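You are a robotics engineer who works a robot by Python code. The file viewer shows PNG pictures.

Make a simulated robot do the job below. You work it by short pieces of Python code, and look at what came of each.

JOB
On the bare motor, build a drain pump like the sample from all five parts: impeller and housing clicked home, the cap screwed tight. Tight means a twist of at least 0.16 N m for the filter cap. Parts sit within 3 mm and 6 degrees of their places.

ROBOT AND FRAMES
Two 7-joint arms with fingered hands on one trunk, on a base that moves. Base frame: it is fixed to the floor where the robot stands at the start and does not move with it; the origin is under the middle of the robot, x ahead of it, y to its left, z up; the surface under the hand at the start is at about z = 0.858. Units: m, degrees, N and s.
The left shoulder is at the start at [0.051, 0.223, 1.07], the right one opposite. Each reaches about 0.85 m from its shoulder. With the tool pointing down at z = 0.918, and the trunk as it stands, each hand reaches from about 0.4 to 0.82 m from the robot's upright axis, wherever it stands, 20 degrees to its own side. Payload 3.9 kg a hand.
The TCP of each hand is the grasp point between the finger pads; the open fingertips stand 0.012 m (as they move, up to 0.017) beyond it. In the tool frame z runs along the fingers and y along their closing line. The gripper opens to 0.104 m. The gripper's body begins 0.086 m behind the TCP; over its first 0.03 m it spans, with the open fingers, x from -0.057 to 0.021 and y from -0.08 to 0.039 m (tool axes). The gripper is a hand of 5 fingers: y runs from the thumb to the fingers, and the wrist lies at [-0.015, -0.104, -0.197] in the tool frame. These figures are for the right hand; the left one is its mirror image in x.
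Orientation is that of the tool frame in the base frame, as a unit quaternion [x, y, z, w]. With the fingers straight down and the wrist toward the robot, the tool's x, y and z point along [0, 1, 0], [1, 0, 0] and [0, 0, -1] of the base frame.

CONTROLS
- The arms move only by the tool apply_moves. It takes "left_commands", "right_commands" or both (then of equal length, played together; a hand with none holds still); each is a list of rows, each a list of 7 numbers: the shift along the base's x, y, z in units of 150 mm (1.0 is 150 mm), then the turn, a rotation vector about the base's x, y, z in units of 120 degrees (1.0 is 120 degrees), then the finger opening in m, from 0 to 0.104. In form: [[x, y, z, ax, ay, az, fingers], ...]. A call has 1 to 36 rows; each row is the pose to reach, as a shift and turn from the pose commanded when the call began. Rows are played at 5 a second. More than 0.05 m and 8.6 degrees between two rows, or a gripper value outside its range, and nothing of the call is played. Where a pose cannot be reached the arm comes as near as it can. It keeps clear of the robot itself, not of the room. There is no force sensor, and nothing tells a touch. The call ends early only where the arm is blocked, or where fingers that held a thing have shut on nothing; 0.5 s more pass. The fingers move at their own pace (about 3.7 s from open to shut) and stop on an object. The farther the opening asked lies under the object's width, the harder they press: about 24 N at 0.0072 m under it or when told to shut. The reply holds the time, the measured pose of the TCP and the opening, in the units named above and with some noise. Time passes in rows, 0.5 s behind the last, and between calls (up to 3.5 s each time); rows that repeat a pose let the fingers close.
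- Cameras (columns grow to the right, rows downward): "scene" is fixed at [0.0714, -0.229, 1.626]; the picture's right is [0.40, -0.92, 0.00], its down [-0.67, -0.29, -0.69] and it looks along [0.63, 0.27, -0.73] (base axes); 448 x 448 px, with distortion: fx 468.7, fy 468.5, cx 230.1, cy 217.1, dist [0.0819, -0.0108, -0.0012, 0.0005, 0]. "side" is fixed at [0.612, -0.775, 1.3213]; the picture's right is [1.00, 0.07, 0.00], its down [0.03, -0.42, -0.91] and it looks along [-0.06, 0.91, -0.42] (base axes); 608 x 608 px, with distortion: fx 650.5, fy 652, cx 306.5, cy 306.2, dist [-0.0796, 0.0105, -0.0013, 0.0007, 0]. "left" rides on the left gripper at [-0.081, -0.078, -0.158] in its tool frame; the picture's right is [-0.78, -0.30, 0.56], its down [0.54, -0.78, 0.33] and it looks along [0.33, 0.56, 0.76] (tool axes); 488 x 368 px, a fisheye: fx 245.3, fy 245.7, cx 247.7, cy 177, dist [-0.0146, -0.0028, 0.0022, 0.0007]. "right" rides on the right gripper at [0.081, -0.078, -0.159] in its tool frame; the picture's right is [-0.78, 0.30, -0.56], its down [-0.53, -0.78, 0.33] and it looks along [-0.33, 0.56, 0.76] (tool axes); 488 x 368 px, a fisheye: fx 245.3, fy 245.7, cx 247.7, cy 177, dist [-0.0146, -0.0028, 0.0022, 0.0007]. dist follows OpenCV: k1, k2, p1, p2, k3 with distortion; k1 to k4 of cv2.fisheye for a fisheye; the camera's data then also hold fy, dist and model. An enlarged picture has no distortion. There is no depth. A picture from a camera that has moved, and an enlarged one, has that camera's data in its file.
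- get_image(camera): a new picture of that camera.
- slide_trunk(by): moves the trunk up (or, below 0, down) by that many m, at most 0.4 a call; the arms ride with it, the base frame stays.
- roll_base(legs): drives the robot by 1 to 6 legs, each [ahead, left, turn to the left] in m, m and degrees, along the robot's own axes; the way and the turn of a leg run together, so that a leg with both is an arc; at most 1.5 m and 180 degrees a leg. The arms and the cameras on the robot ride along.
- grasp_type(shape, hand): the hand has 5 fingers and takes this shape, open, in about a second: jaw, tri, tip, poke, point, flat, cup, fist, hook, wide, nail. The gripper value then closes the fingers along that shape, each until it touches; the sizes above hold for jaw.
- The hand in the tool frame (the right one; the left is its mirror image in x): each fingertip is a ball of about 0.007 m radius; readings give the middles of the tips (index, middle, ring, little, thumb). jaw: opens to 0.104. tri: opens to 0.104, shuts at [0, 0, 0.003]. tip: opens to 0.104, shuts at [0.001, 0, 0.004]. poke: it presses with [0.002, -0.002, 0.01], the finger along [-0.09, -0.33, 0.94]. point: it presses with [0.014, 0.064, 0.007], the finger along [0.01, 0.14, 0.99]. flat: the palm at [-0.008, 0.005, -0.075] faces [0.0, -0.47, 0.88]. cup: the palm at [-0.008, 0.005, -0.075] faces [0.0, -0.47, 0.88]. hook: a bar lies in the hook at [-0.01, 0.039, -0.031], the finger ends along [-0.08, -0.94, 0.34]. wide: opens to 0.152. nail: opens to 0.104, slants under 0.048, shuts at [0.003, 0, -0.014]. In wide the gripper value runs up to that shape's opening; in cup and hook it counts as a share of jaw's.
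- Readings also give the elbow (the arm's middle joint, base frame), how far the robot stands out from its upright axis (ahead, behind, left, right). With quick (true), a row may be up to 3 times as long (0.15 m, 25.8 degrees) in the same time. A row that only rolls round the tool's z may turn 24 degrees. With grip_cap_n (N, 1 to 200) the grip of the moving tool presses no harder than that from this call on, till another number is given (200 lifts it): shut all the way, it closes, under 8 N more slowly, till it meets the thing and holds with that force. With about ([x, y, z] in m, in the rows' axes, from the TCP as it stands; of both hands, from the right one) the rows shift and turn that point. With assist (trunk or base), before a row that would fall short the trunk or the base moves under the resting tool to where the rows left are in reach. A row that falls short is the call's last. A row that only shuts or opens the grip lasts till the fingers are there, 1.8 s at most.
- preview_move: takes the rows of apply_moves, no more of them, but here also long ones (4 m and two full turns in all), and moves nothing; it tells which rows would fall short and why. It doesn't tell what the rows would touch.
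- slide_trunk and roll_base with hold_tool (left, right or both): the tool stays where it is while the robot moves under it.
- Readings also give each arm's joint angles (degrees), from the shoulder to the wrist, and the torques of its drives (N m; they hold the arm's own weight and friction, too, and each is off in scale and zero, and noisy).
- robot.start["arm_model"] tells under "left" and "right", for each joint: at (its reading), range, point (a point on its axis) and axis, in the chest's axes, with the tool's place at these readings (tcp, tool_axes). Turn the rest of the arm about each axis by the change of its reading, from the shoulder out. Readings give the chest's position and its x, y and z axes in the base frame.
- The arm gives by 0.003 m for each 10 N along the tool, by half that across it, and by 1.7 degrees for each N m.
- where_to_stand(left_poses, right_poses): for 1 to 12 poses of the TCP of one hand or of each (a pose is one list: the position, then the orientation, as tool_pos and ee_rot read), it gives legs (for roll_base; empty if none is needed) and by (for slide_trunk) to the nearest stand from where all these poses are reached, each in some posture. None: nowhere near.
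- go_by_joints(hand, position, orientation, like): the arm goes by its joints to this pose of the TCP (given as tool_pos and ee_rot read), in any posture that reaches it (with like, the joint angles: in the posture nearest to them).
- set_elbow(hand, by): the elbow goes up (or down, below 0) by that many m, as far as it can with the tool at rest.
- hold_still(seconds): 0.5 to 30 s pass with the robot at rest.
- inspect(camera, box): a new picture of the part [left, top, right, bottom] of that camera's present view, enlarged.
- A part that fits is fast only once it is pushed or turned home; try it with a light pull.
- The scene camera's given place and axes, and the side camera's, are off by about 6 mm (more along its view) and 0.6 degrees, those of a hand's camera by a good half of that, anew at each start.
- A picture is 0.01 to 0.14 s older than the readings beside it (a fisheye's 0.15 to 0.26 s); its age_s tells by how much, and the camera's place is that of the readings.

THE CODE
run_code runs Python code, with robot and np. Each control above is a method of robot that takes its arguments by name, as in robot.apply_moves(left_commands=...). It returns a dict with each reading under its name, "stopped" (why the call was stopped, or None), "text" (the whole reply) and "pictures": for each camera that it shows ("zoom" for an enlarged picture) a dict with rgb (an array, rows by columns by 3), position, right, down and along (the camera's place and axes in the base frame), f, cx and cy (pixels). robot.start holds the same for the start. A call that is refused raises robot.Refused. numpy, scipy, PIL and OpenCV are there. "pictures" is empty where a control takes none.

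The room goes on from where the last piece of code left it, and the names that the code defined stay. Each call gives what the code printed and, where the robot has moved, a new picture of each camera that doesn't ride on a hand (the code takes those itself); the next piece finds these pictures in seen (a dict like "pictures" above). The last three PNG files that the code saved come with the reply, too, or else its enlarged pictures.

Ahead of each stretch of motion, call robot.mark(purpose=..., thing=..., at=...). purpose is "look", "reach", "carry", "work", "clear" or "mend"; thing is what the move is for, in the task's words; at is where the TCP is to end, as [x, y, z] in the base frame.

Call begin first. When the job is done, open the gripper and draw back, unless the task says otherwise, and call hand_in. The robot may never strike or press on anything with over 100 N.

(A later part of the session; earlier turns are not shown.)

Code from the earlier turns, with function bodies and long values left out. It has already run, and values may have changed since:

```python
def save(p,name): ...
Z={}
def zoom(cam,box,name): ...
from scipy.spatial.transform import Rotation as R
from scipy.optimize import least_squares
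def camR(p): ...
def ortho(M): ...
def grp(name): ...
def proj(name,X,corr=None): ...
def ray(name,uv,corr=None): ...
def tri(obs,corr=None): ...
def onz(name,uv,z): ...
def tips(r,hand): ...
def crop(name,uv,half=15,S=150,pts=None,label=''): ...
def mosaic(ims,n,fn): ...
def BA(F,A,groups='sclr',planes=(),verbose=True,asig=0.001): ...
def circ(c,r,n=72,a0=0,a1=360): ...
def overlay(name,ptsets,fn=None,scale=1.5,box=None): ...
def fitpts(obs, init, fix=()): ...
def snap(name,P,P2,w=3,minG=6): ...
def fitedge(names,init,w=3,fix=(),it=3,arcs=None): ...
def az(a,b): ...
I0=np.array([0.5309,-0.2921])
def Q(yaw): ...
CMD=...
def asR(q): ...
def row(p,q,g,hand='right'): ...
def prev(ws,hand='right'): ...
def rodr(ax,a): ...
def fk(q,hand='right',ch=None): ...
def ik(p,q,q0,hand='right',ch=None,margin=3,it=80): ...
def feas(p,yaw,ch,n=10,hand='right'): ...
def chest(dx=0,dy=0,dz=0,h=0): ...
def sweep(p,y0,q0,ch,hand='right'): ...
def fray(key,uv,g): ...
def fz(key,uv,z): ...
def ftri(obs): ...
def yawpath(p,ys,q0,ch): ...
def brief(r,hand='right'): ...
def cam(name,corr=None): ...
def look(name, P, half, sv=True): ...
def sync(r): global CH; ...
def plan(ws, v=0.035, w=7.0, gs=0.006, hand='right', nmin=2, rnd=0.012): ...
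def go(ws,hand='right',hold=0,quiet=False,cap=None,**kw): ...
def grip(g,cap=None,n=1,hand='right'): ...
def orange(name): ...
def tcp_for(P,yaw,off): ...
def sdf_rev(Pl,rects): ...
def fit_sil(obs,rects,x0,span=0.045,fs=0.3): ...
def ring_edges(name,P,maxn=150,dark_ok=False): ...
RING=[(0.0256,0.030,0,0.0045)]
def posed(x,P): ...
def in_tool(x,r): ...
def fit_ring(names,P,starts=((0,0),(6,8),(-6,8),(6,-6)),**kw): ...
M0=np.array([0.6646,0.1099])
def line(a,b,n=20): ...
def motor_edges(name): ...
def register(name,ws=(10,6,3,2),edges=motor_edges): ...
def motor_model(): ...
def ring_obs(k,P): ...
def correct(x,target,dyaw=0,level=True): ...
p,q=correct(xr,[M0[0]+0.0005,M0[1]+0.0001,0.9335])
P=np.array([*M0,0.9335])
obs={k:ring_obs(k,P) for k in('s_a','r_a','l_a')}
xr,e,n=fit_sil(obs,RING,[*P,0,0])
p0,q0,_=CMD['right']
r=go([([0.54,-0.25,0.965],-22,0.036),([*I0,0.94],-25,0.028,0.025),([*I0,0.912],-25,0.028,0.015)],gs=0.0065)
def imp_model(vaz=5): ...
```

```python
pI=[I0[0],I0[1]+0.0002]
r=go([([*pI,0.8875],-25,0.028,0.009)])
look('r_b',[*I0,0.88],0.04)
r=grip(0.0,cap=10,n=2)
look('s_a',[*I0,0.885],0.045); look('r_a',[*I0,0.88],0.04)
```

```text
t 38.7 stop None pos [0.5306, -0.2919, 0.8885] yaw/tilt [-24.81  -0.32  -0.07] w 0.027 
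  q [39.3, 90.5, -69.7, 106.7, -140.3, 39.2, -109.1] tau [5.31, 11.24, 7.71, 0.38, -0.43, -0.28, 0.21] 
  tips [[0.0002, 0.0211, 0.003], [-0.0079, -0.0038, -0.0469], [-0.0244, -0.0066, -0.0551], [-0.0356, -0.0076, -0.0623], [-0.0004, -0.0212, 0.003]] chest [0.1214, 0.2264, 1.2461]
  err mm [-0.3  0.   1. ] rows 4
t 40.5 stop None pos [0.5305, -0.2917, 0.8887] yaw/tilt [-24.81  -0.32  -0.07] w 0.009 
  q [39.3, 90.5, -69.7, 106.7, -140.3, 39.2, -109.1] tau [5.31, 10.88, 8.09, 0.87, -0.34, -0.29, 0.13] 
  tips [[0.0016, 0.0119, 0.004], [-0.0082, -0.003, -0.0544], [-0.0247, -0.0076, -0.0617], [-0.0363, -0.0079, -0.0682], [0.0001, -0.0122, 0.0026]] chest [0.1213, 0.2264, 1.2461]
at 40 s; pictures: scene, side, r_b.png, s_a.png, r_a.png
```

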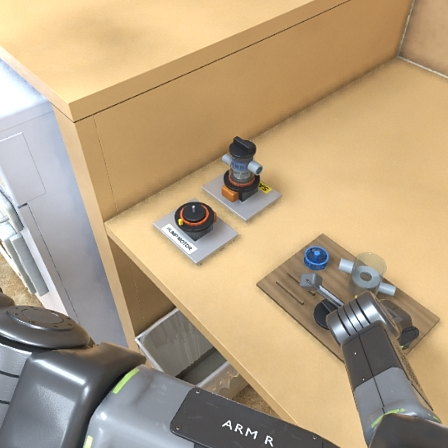

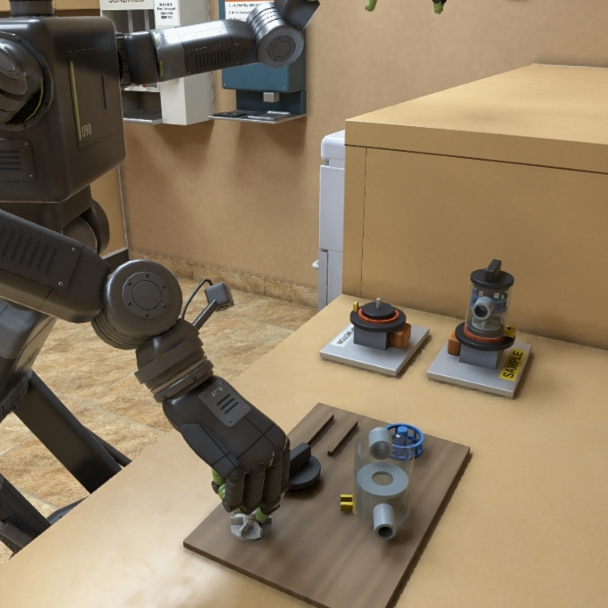

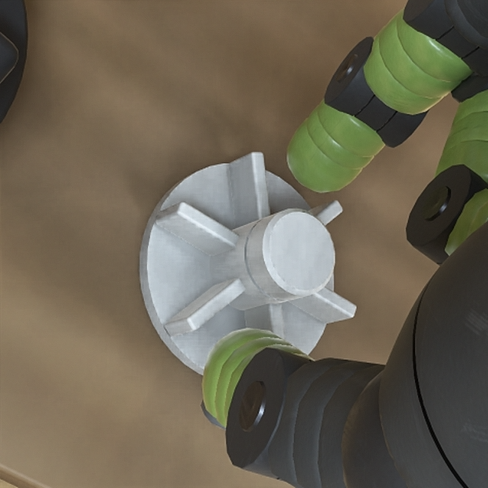

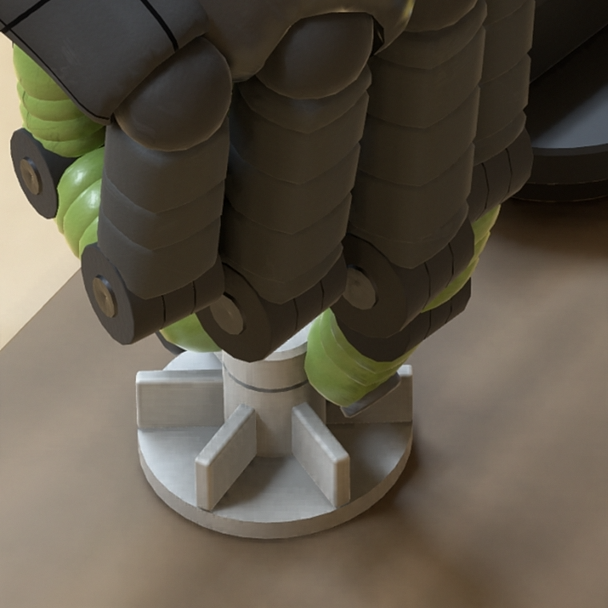

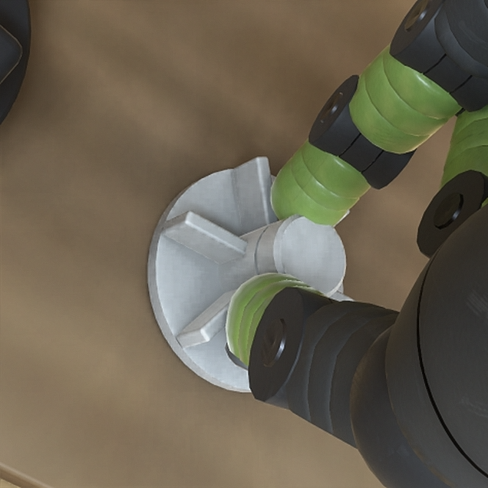

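```python
robot.mark(purpose='carry',thing='impeller',at=[0.6646,0.110,0.945])
r=go([([*pI,0.906],-25,0.0,0.005)])
look('s_b',[*I0,0.903],0.045); look('r_b',[*I0,0.8985],0.04)
```

```text
t 41.8 stop None pos [0.5316, -0.2933, 0.9069] yaw/tilt [-24.81  -0.32  -0.07] w 0.009 
  q [40.3, 92.0, -68.2, 108.0, -137.0, 40.6, -111.9] tau [5.49, 11.92, 8.2, 0.52, -0.25, -0.25, 0.11] 
  tips [[0.0016, 0.0119, 0.004], [-0.0078, -0.0025, -0.059], [-0.0248, -0.0045, -0.0645], [-0.0365, -0.0059, -0.0701], [0.0001, -0.0122, 0.0026]] chest [0.1213, 0.2264, 1.2461]
  err mm [ 0.7 -1.4  0.9] rows 5
at 42 s; pictures: scene, side, s_b.png, r_b.png
```

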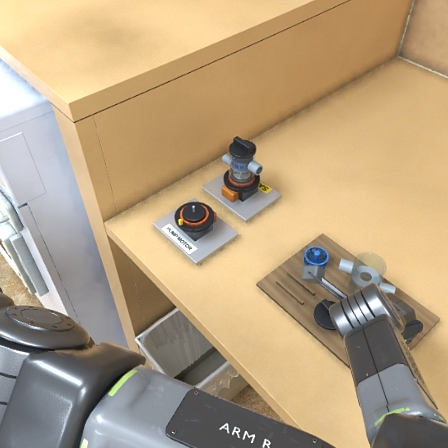

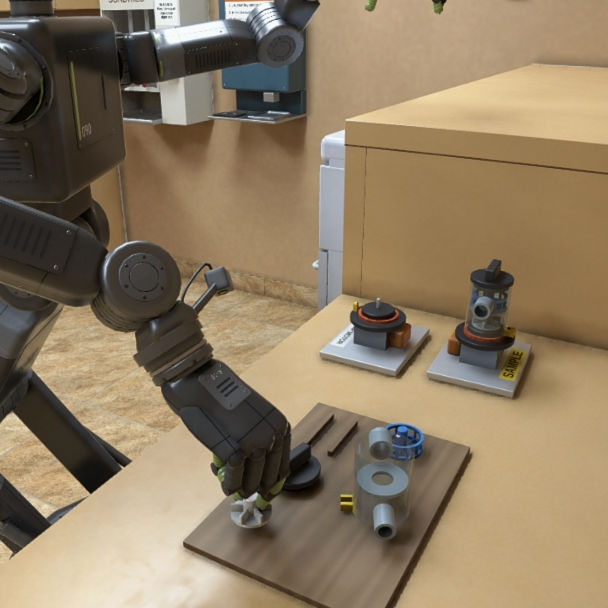

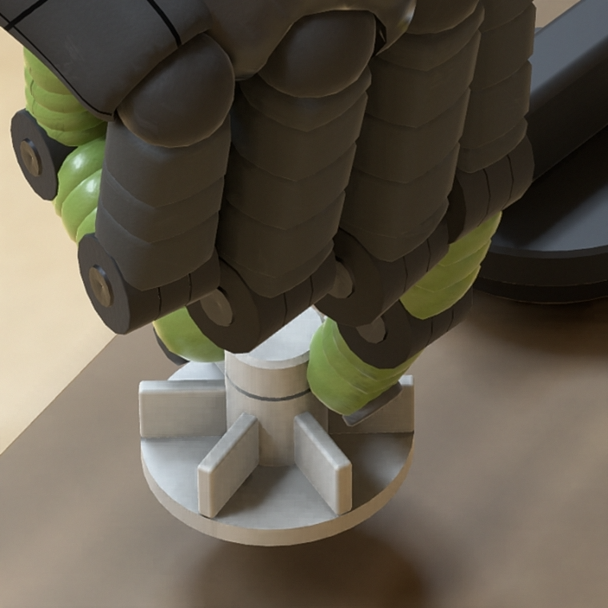

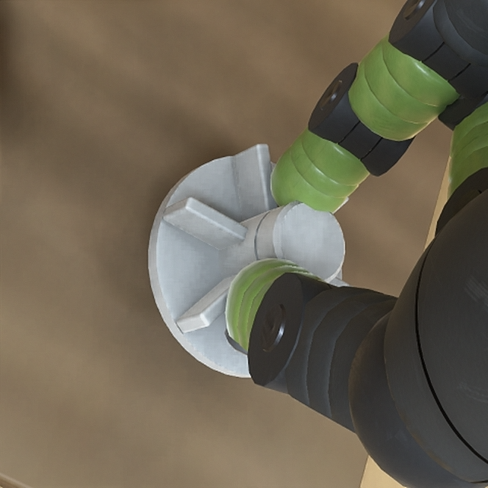

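```python
r=go([([pI[0]+0.003,pI[1]+0.015,0.94],-24,0.0,0.018),([M0[0]-0.015,M0[1]-0.045,0.978],0,0.0,0.028),([M0[0]-0.001,M0[1]-0.001,0.973],0,0.0,0.018),([M0[0]-0.001,M0[1]-0.001,0.965],0,0.0,0.006)])
for k,h in(('s_a',.05),('r_a',.06),('l_a',.06)): look(k,[*M0,0.935],h,False); register(k)
for k in('s_a','r_a','l_a'): overlay(k,[motor_model()],k+'.png',1.5)
```

```text
t 47.1 stop None pos [0.6643, 0.1072, 0.9653] yaw/tilt [-0.16 -0.24  0.08] w 0.009 
  q [62.5, 34.8, -69.4, 104.9, -144.3, 82.2, -116.2] tau [13.0, 2.11, 8.24, 3.07, -0.53, -0.45, 0.12] 
  tips [[0.0016, 0.0119, 0.004], [-0.0078, -0.0025, -0.059], [-0.0256, -0.0034, -0.0657], [-0.037, -0.0059, -0.0711], [0.0012, -0.0123, 0.0029]] chest [0.1216, 0.2274, 1.2463]
  err mm [ 0.7 -1.7  0.3] rows 21
s_a shift mm [ 0.  -0.  -0.2] res 0.28 55
r_a shift mm [ 1.4  1.6 -1.3] res 0.24 125
l_a shift mm [ 1.  -2.  -0.6] res 0.24 95
at 47 s; pictures: scene, side, s_a.png, r_a.png, l_a.png
```

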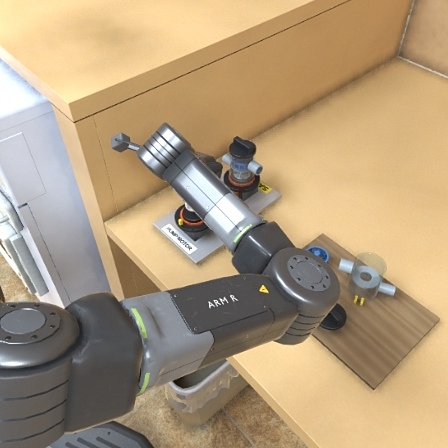

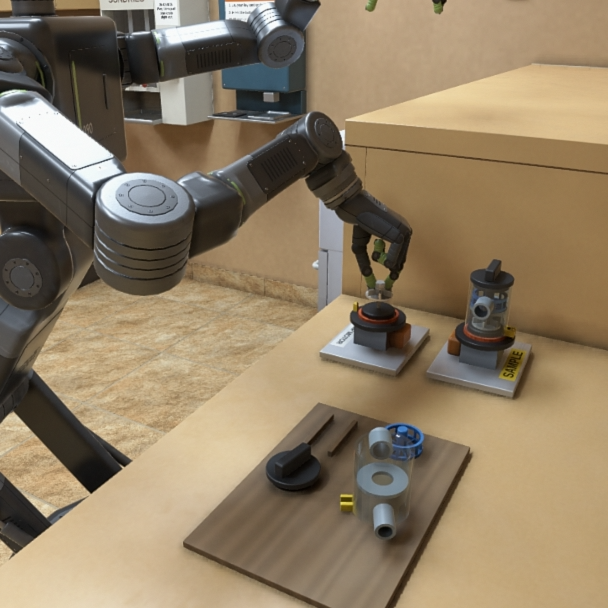

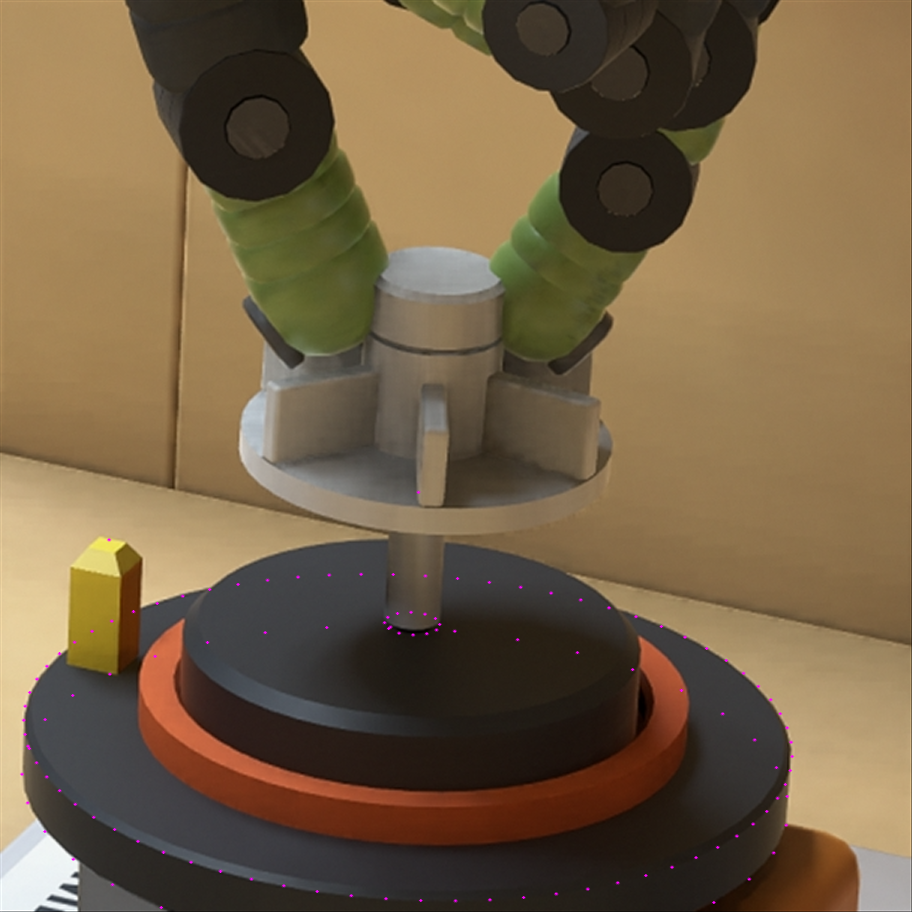

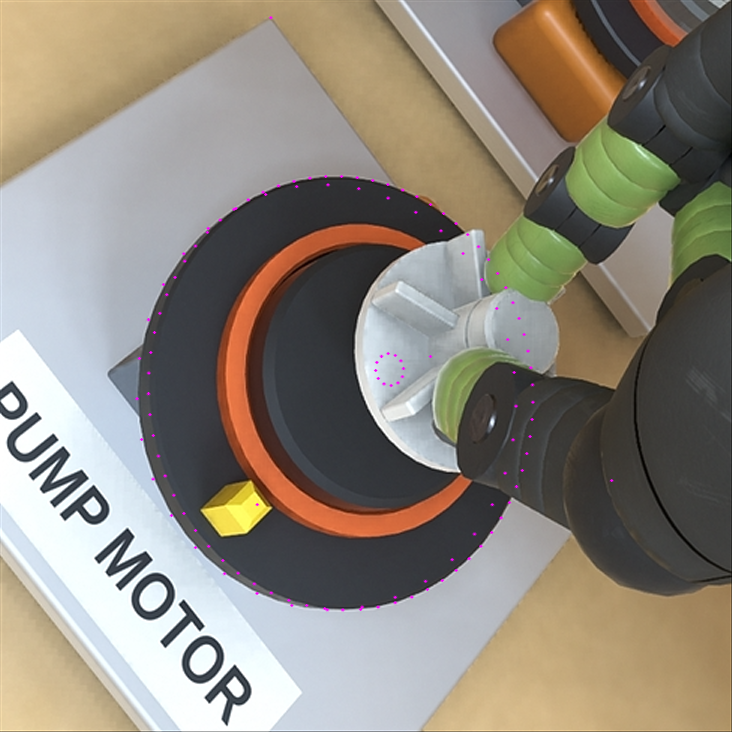

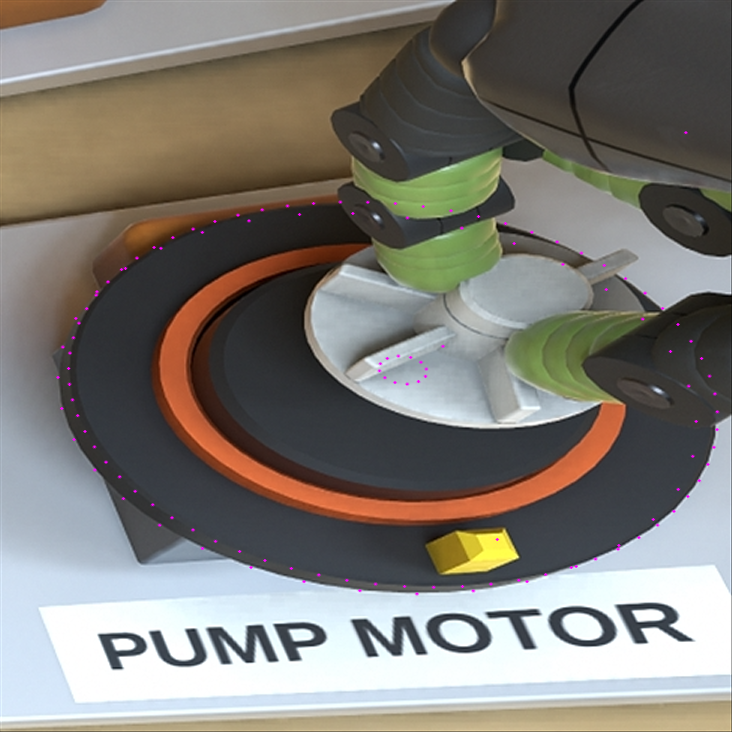

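```python
def fitpose(names,arcs,x0,ws=(10,6,3,2),pts=None,prior=None):
    x=np.array(x0,float)
    for w in ws:
        ob={}
        for n in names:
            c=cam(n)[0]; a=np.degrees(np.arctan2(c[1]-x[1],c[0]-x[0])); L=[]
            for z,rr,a0,a1 in (arcs[n] if isinstance(arcs,dict) else arcs):
                for A_,B_ in zip(circ([0,0,z],rr,36,a+a0,a+a1),circ([0,0,z],rr,36,a+a0+.1,a+a1+.1)):
                    o=snap(n,posed(x,A_[None]),posed(x,B_[None]),w,4)
                    if o: L.append(np.r_[A_,B_,o[0]])
            if L: ob[n]=np.array(L)
        def res(y):
            out=[]
            for n,L in ob.items():
                a=proj(n,posed(y,L[:,:3])); t=proj(n,posed(y,L[:,3:6]))-a; t/=np.linalg.norm(t,axis=1)[:,None]; d=L[:,6:]-a
                out.append(-d[:,0]*t[:,1]+d[:,1]*t[:,0])
            for n,P,uv in (pts or []): out+= [proj(n,posed(y,np.array([P],float)))[0]-uv]*4
            if prior: out.append((y[3:]-np.array(x0[3:]))/prior)
            return np.concatenate(out)
        s=least_squares(res,x,x_scale=[.001,.001,.001,2,2],loss='cauchy',f_scale=w/4); x=s.x
    print('pose',np.round(x,4),'off mm',np.round(1000*(x[:2]-M0),1),'res px',round(float(np.median(np.abs(s.fun))),2),len(s.fun))
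    return x
IARC=[(0,0.0199,-85,85),(0.0215,0.007,110,250)]
hp=[('s_a',(0,0,.022),np.array([438,271])/1.5),('r_a',(0,0,.022),np.array([525,333])/1.5),('l_a',(0,0,.022),np.array([533,287])/1.5)]
print(tri({n:uv for n,_,uv in hp}))
xi=fitpose(('s_a','r_a','l_a'),IARC,[M0[0]+.0005,M0[1],0.944,0,0],pts=hp)
xi=fitpose(('s_a','r_a','l_a'),IARC,xi,ws=(3,2))
for k in('s_a','r_a','l_a'):
    c=proj(k,xi[:3]+[0,0,.006])[0]; overlay(k,[posed(xi,imp_model(30))],k+'.png',2.2,[c[0]-150,c[1]-150,c[0]+150,c[1]+150])
```

```text
(array([0.66536706, 0.10715379, 0.96466381]), [np.float64(0.1), np.float64(0.3), np.float64(0.4)])
pose [0.664  0.1087 0.9452 0.0987 3.083 ] off mm [-0.6 -1.2] res px 0.55 177
pose [0.664  0.1087 0.9451 0.0507 2.9959] off mm [-0.6 -1.2] res px 0.43 156
at 47 s; pictures: s_a.png, r_a.png, l_a.png
```

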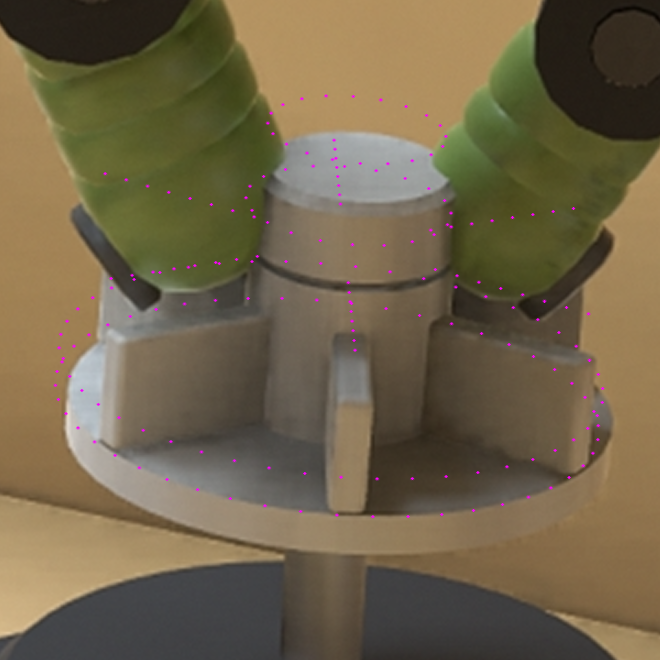

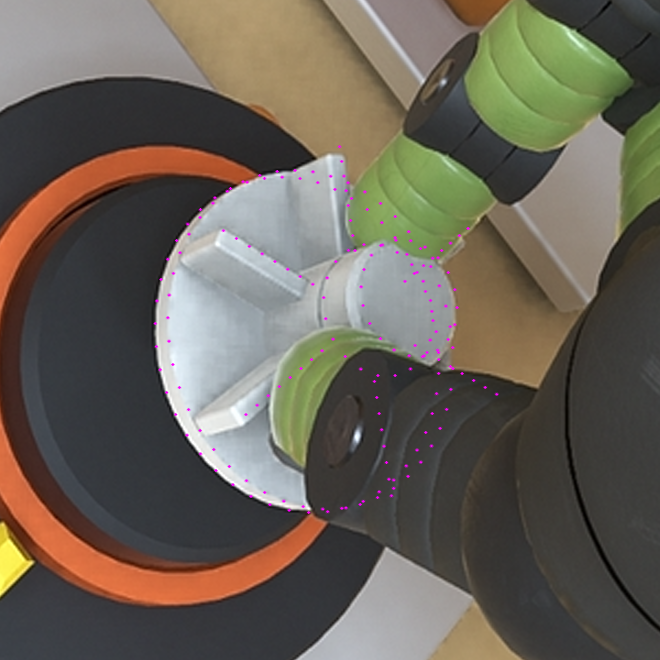

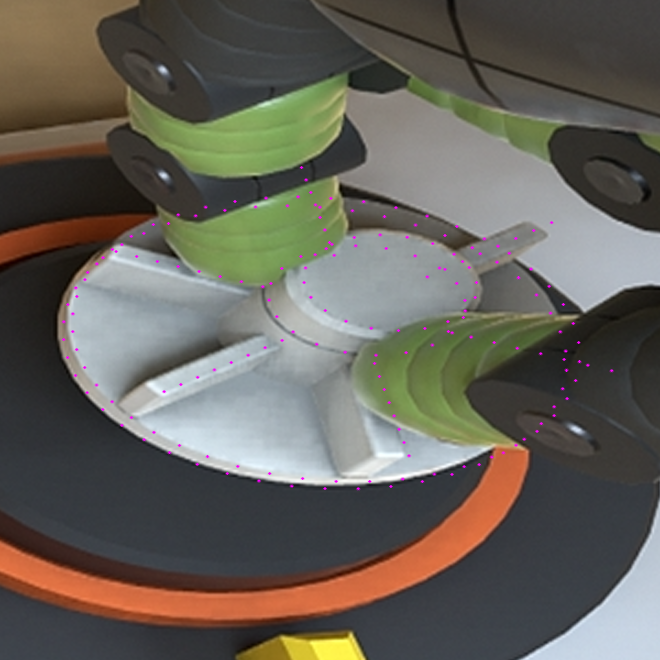

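```python
xi=fitpose(('s_a','r_a','l_a'),IARC,[0.6652,0.1072,0.9427,0,0],ws=(5,3,2))
for k in('s_a','r_a','l_a'):
    c=proj(k,xi[:3]+[0,0,.006])[0]; overlay(k,[posed(xi,imp_model(30)),np.vstack([circ([*M0,z],.003,16) for z in(.922,.928)])],k+'.png',2,[c[0]-160,c[1]-150,c[0]+160,c[1]+170])
```

```text
pose [0.6649 0.1081 0.9429 2.0837 1.1695] off mm [ 0.3 -1.8] res px 0.26 196
at 47 s; pictures: s_a.png, r_a.png, l_a.png
```

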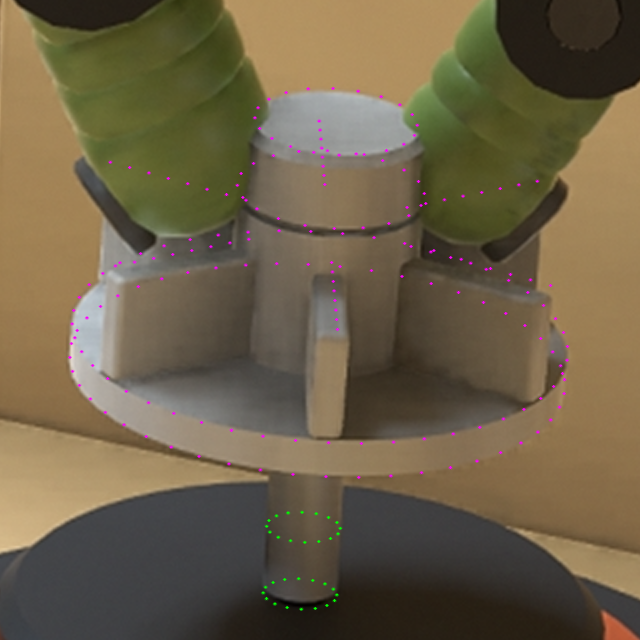

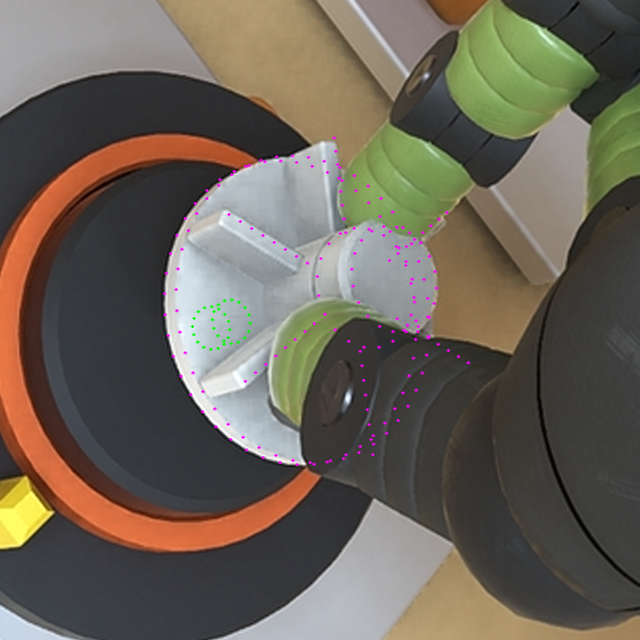

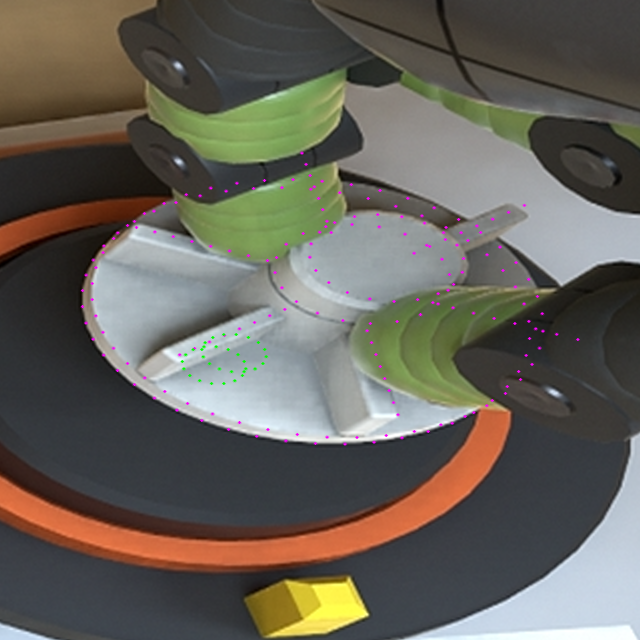

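```python
def three(z=0.935,hs=(.05,.06,.06)):
    for k,h in zip(('s_a','r_a','l_a'),hs):
        look(k,[*M0,z],h,False)
        if k!='s_a': register(k)
def imp_show(x):
    for k in('s_a','r_a','l_a'):
        c=proj(k,x[:3]+[0,0,.004])[0]; overlay(k,[posed(x,imp_model(30))],k+'.png',1.6,[c[0]-180,c[1]-170,c[0]+180,c[1]+190])
p,q=correct(xi,[M0[0]-0.0001,M0[1],0.9395])
r=go([(p,q,0.0,0.004)]); three()
xi=fitpose(('s_a','r_a','l_a'),IARC,[*M0,0.9395,0,0],ws=(6,3,2))
if np.linalg.norm(xi[:2]-M0)<0.0007:
    p,q=correct(xi,[*(M0+xi[:2])/2,0.9305],level=False)
    r=go([(p,q,0.0,0.0025)]); three()
    xi=fitpose(('s_a','r_a','l_a'),IARC,[*M0,0.9305,0,0],ws=(6,3,2))
imp_show(xi)
```

```text
t 48.2 stop None pos [0.6649, 0.1099, 0.9626] yaw/tilt [-0.18 -1.13 -2.27] w 0.009 
  q [62.9, 33.5, -71.0, 104.8, -146.7, 83.9, -115.7] tau [13.53, 1.85, 7.99, 1.88, -0.67, -0.41, 0.19] 
  tips [[0.0016, 0.0119, 0.004], [-0.0078, -0.0025, -0.059], [-0.0256, -0.0034, -0.0657], [-0.037, -0.0059, -0.0711], [0.0005, -0.0116, 0.0038]] chest [0.1216, 0.2274, 1.2463]
  err mm [ 2.2 -1.6  1.1] rows 3
r_a shift mm [ 0.7 -1.  -1.4] res 0.23 125
l_a shift mm [ 1.1 -2.1 -1. ] res 0.22 94
pose [ 0.6646  0.1088  0.94   -0.6906  0.3147] off mm [ 0.  -1.1] res px 0.27 195
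at 48 s; pictures: scene, side, s_a.png, r_a.png, l_a.png
```

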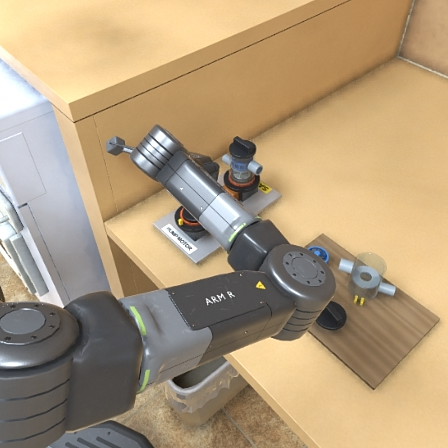

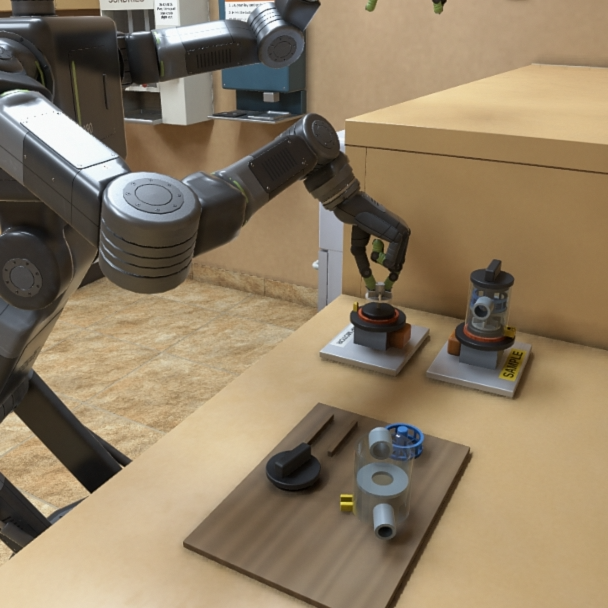

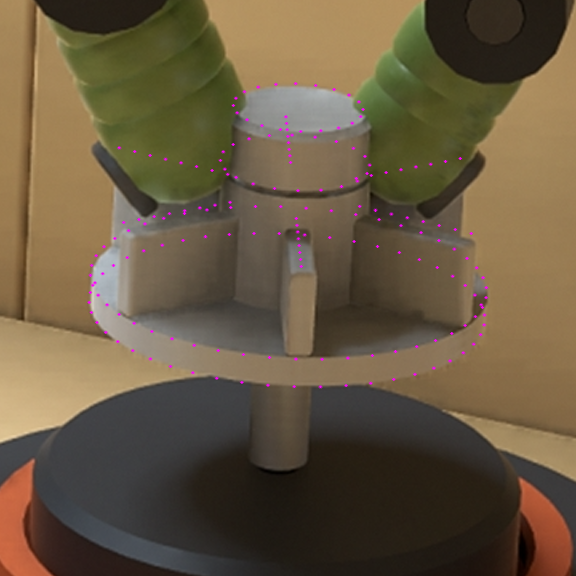

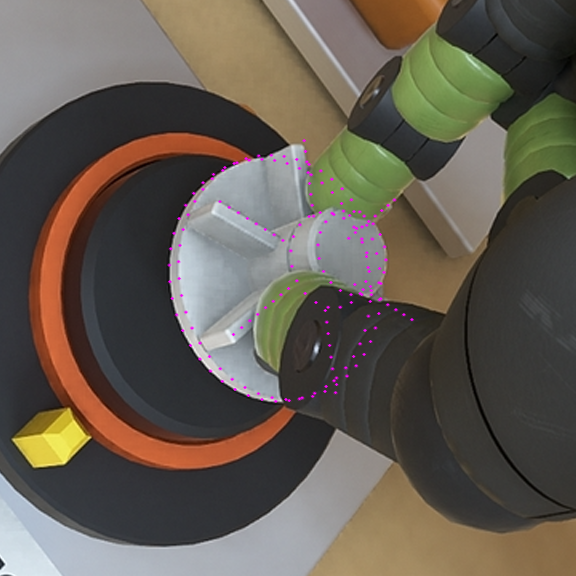

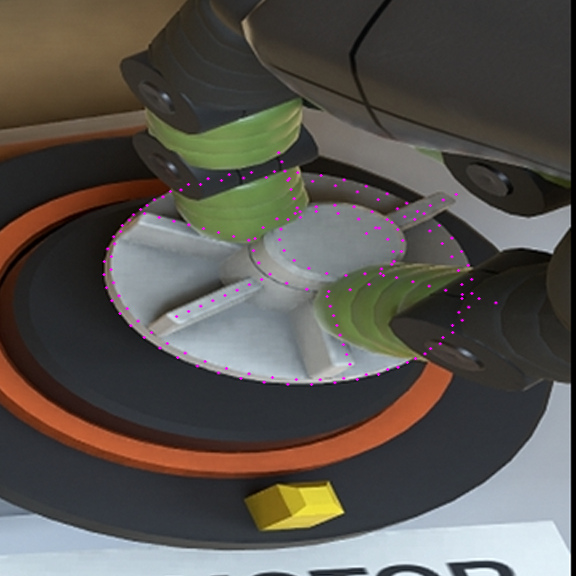

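```python
p,q=correct(xi,[M0[0]-0.0001,M0[1],0.9393],level=False)
r=go([(p,q,0.0,0.001),(p+[0,0,-0.0095],q,0.0,0.0025)]); three(0.93)
xi=fitpose(('s_a','r_a','l_a'),IARC,[*M0,0.93,0,0],ws=(6,3,2)); imp_show(xi)
```

```text
t 49.9 stop None pos [0.6648, 0.1116, 0.9514] yaw/tilt [-0.18 -1.13 -2.27] w 0.009 
  q [62.0, 33.2, -71.7, 104.2, -147.8, 82.9, -115.1] tau [13.02, 1.41, 7.84, 2.21, -0.66, -0.42, 0.23] 
  tips [[0.0016, 0.0119, 0.004], [-0.0078, -0.0025, -0.059], [-0.0256, -0.0034, -0.0657], [-0.037, -0.0059, -0.0711], [0.0005, -0.0116, 0.0038]] chest [0.1216, 0.2274, 1.2463]
  err mm [ 2.2 -0.9  0.1] rows 7
r_a shift mm [1.7 0.7 2.3] res 0.26 127
l_a shift mm [ 1.2 -2.4 -1.6] res 0.19 91
pose [ 0.6646  0.1096  0.9296 -0.5485  0.2667] off mm [-0.  -0.3] res px 0.36 197
at 50 s; pictures: scene, side, s_a.png, r_a.png, l_a.png
```

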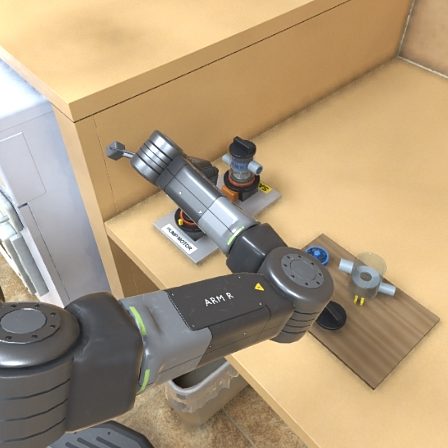

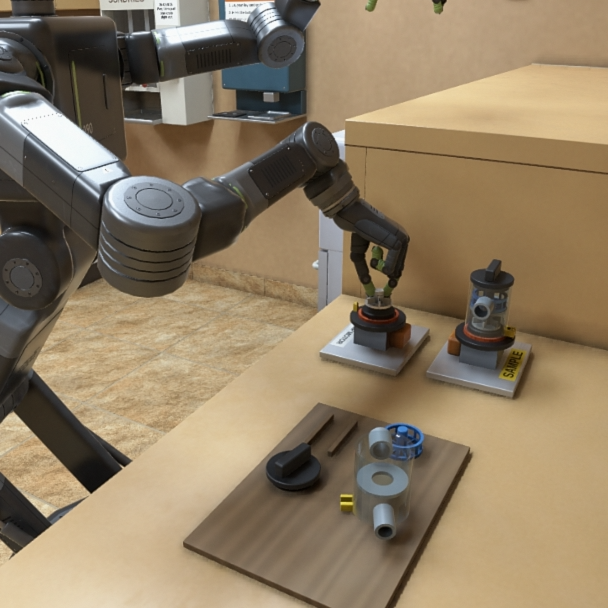

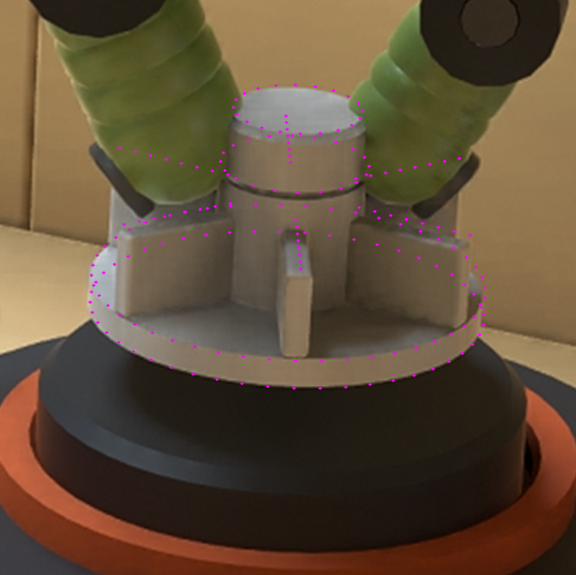

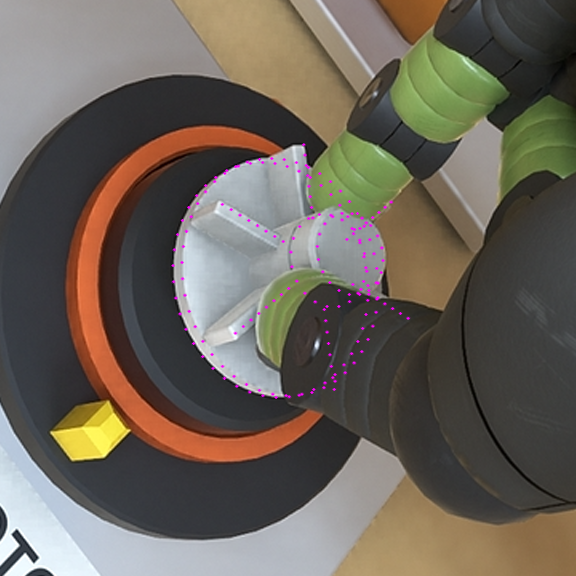

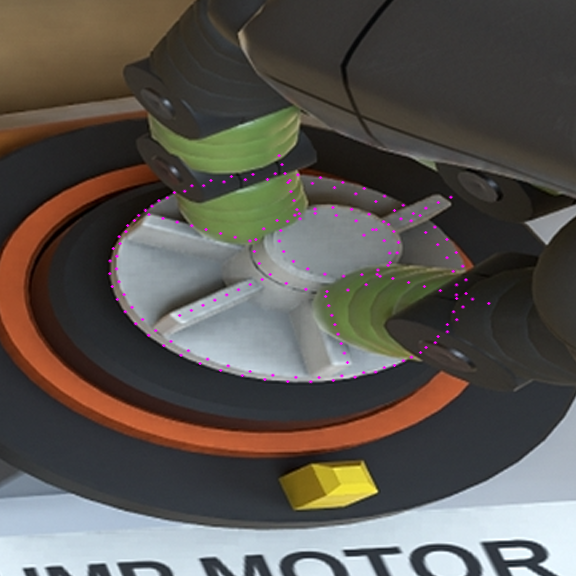

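```python
pS,qS,_=CMD['right']; pS=pS.copy()   # impeller bottom at 0.9296 here
robot.mark(purpose='work',thing='impeller',at=[float(pS[0]),float(pS[1]),float(pS[2]-0.008)])
r=go([(pS+[0,0,-0.013],qS,0.0,0.002)],cap=16); three(0.93)
for z in (0.9228,0.9255): xi=fitpose(('s_a','r_a','l_a'),IARC,[*M0,z,0,0],ws=(5,3,2))
imp_show(np.array([*M0,0.923,0,0]))
```

```text
t 51.9 stop None pos [0.6658, 0.1093, 0.9442] yaw/tilt [-0.19 -1.7  -1.87] w 0.0079 
  q [61.3, 33.4, -72.1, 103.5, -148.8, 81.2, -114.9] tau [8.59, 0.12, 4.75, 1.59, 0.5, -1.04, 0.17] 
  tips [[0.0036, 0.0092, 0.0041], [-0.0078, -0.0025, -0.059], [-0.0256, -0.0034, -0.0657], [-0.037, -0.0059, -0.0711], [0.0016, -0.0127, 0.0032]] chest [0.1189, 0.2265, 1.2459]
  err mm [ 3.2 -3.2  5.9] rows 8
r_a shift mm [ 1.   0.9 -1. ] res 0.41 123
l_a shift mm [ 1.1 -1.1 -1.5] res 0.22 83
pose [0.6645 0.1103 0.9231 1.5147 0.2122] off mm [-0.1  0.4] res px 0.34 207
pose [ 0.6635  0.1105  0.9251 -1.6949  1.8404] off mm [-1.1  0.6] res px 0.5 150
at 52 s; pictures: scene, side, s_a.png, r_a.png, l_a.png
```

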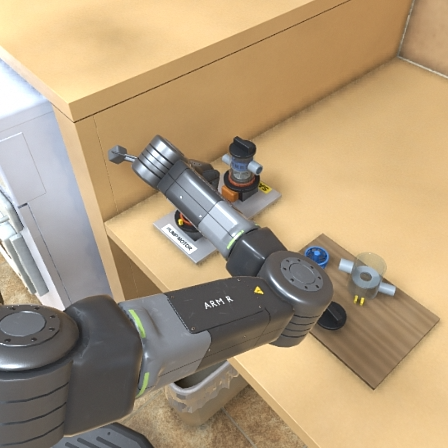

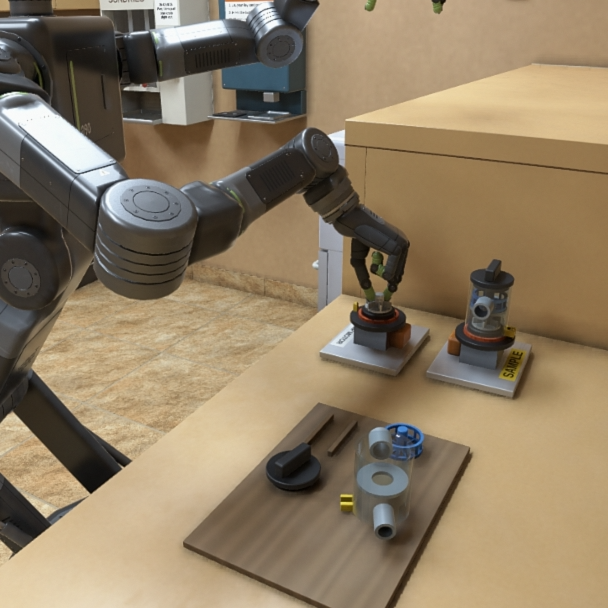

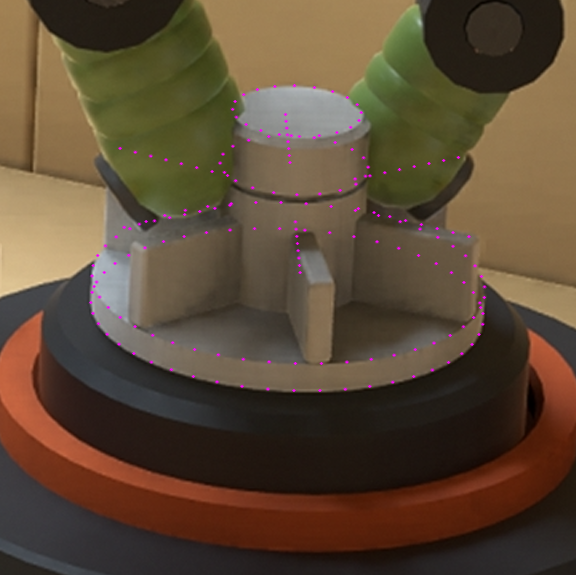

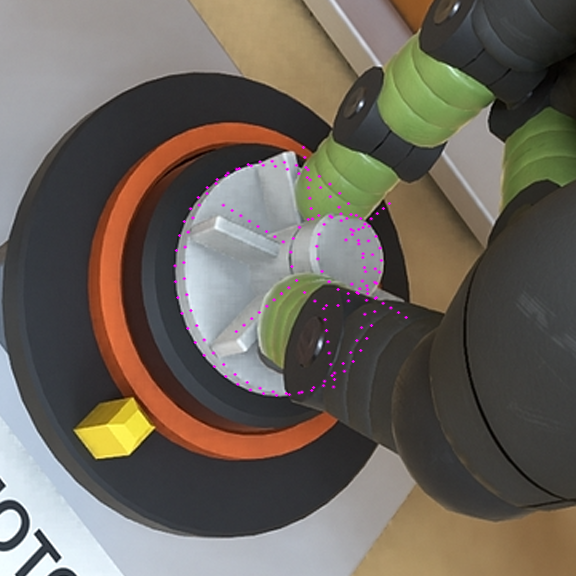

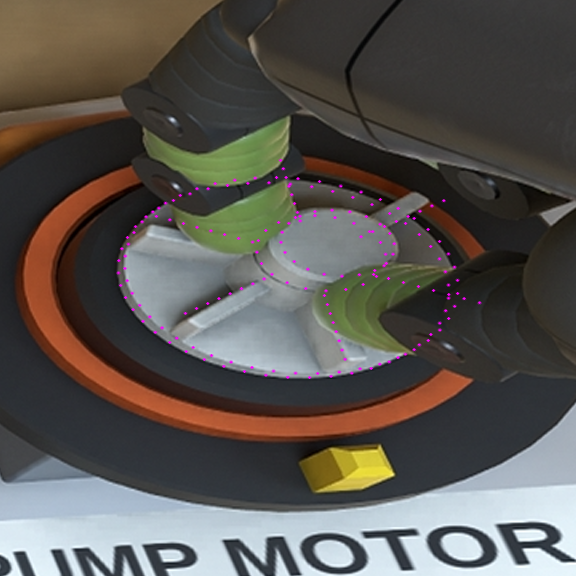

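```python
r=go([(pS+[0,0,-0.0035],qS,0.0,0.003)]); three(0.93)
for z in (0.923,0.926): xi=fitpose(('s_a','r_a','l_a'),IARC,[*M0,z,0,0],ws=(5,3,2))
imp_show(np.array([*M0,0.923,0,0]))
```

```text
t 53.3 stop None pos [0.6643, 0.1086, 0.9446] yaw/tilt [-0.35 -1.13 -2.27] w 0.0079 
  q [61.6, 33.4, -72.2, 104.0, -148.4, 82.2, -114.8] tau [13.95, -1.15, 8.71, 4.59, -0.42, -1.6, 0.37] 
  tips [[0.0045, 0.0111, 0.0041], [-0.0078, -0.0025, -0.059], [-0.0256, -0.0034, -0.0657], [-0.037, -0.0059, -0.0711], [0.001, -0.0119, 0.0035]] chest [0.1222, 0.2257, 1.2469]
  err mm [ 1.7 -3.9 -3.2] rows 5
r_a shift mm [ 1.8 -3.9 -0.9] res 0.31 120
l_a shift mm [ 1.2 -2.7 -1. ] res 0.24 87
pose [0.6645 0.1103 0.9231 1.6577 0.1611] off mm [-0.1  0.4] res px 0.3 203
pose [ 0.6636  0.1107  0.9253 -0.8821  2.0103] off mm [-1.   0.8] res px 0.55 144
at 53 s; pictures: scene, side, s_a.png, r_a.png, l_a.png
```

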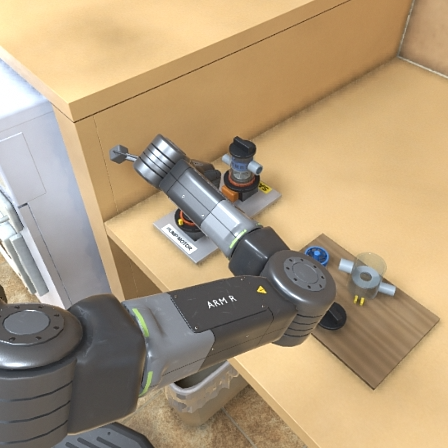

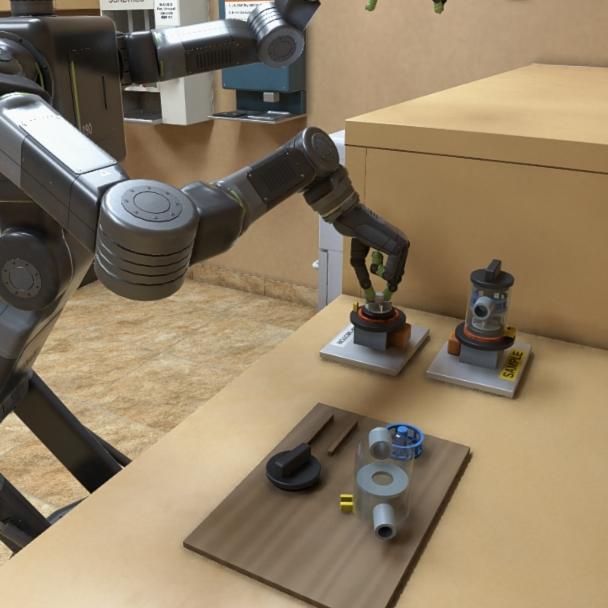

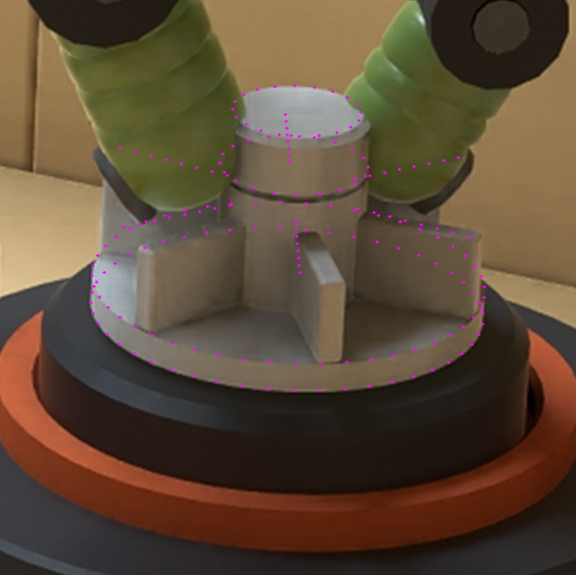

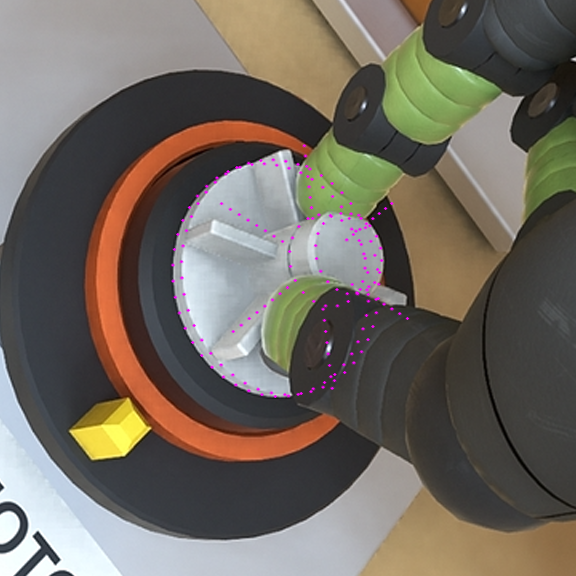

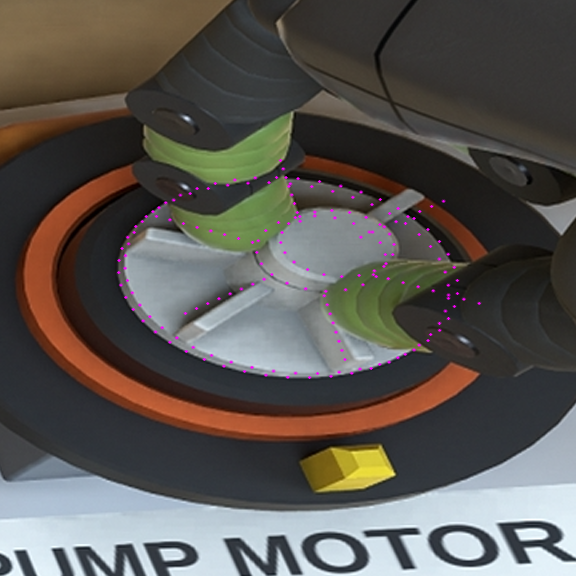

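```python
r=go([(pS+[0,-0.002,-0.0028],qS,0.0,0.003)]); three(0.93)
xi=fitpose(('s_a','r_a','l_a'),IARC,[*M0,0.9233,0,0],ws=(5,3,2))
imp_show(np.array([*M0,0.923,0,0]))
def wrench(r,r0):
    ch=(np.array(r['chest position']),ortho(np.array(r['chest axes'])).T)
    P,_,pts,axs=fk(r['right_joint angles'],'right',ch); J=np.cross(axs,P-pts)
    dt=np.array(r['right_joint torques'])-np.array(r0); w=np.array([1,1,1,1,3,3,3.])
    return np.round(np.linalg.lstsq(J*w[:,None],dt*w,rcond=None)[0],1)
print('force by hand',wrench(r,[13.1,1.6,7.9,2.2,-0.66,-0.42,0.21]))
```

```text
t 54.3 stop None pos [0.6648, 0.1102, 0.9452] yaw/tilt [ 0.14 -1.14 -1.94] w 0.0071 
  q [61.6, 33.8, -72.1, 104.2, -148.0, 81.6, -115.3] tau [16.3, 1.62, 10.11, 3.37, -0.98, -0.63, 0.32] 
  tips [[0.0015, 0.011, 0.0046], [-0.0078, -0.0025, -0.059], [-0.0256, -0.0034, -0.0657], [-0.037, -0.0059, -0.0711], [0.001, -0.0119, 0.0035]] chest [0.1243, 0.2277, 1.2462]
  err mm [ 2.2 -0.3 -3.3] rows 2
r_a shift mm [ 1.2 -4.  -0.1] res 0.32 120
l_a shift mm [ 2.9 -6.2 -9.4] res 0.59 75
pose [0.6643 0.1102 0.9232 1.719  0.835 ] off mm [-0.3  0.3] res px 0.33 169
force by hand [-1.6 -0.4  7.1]
at 54 s; pictures: scene, side, s_a.png, r_a.png, l_a.png
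```

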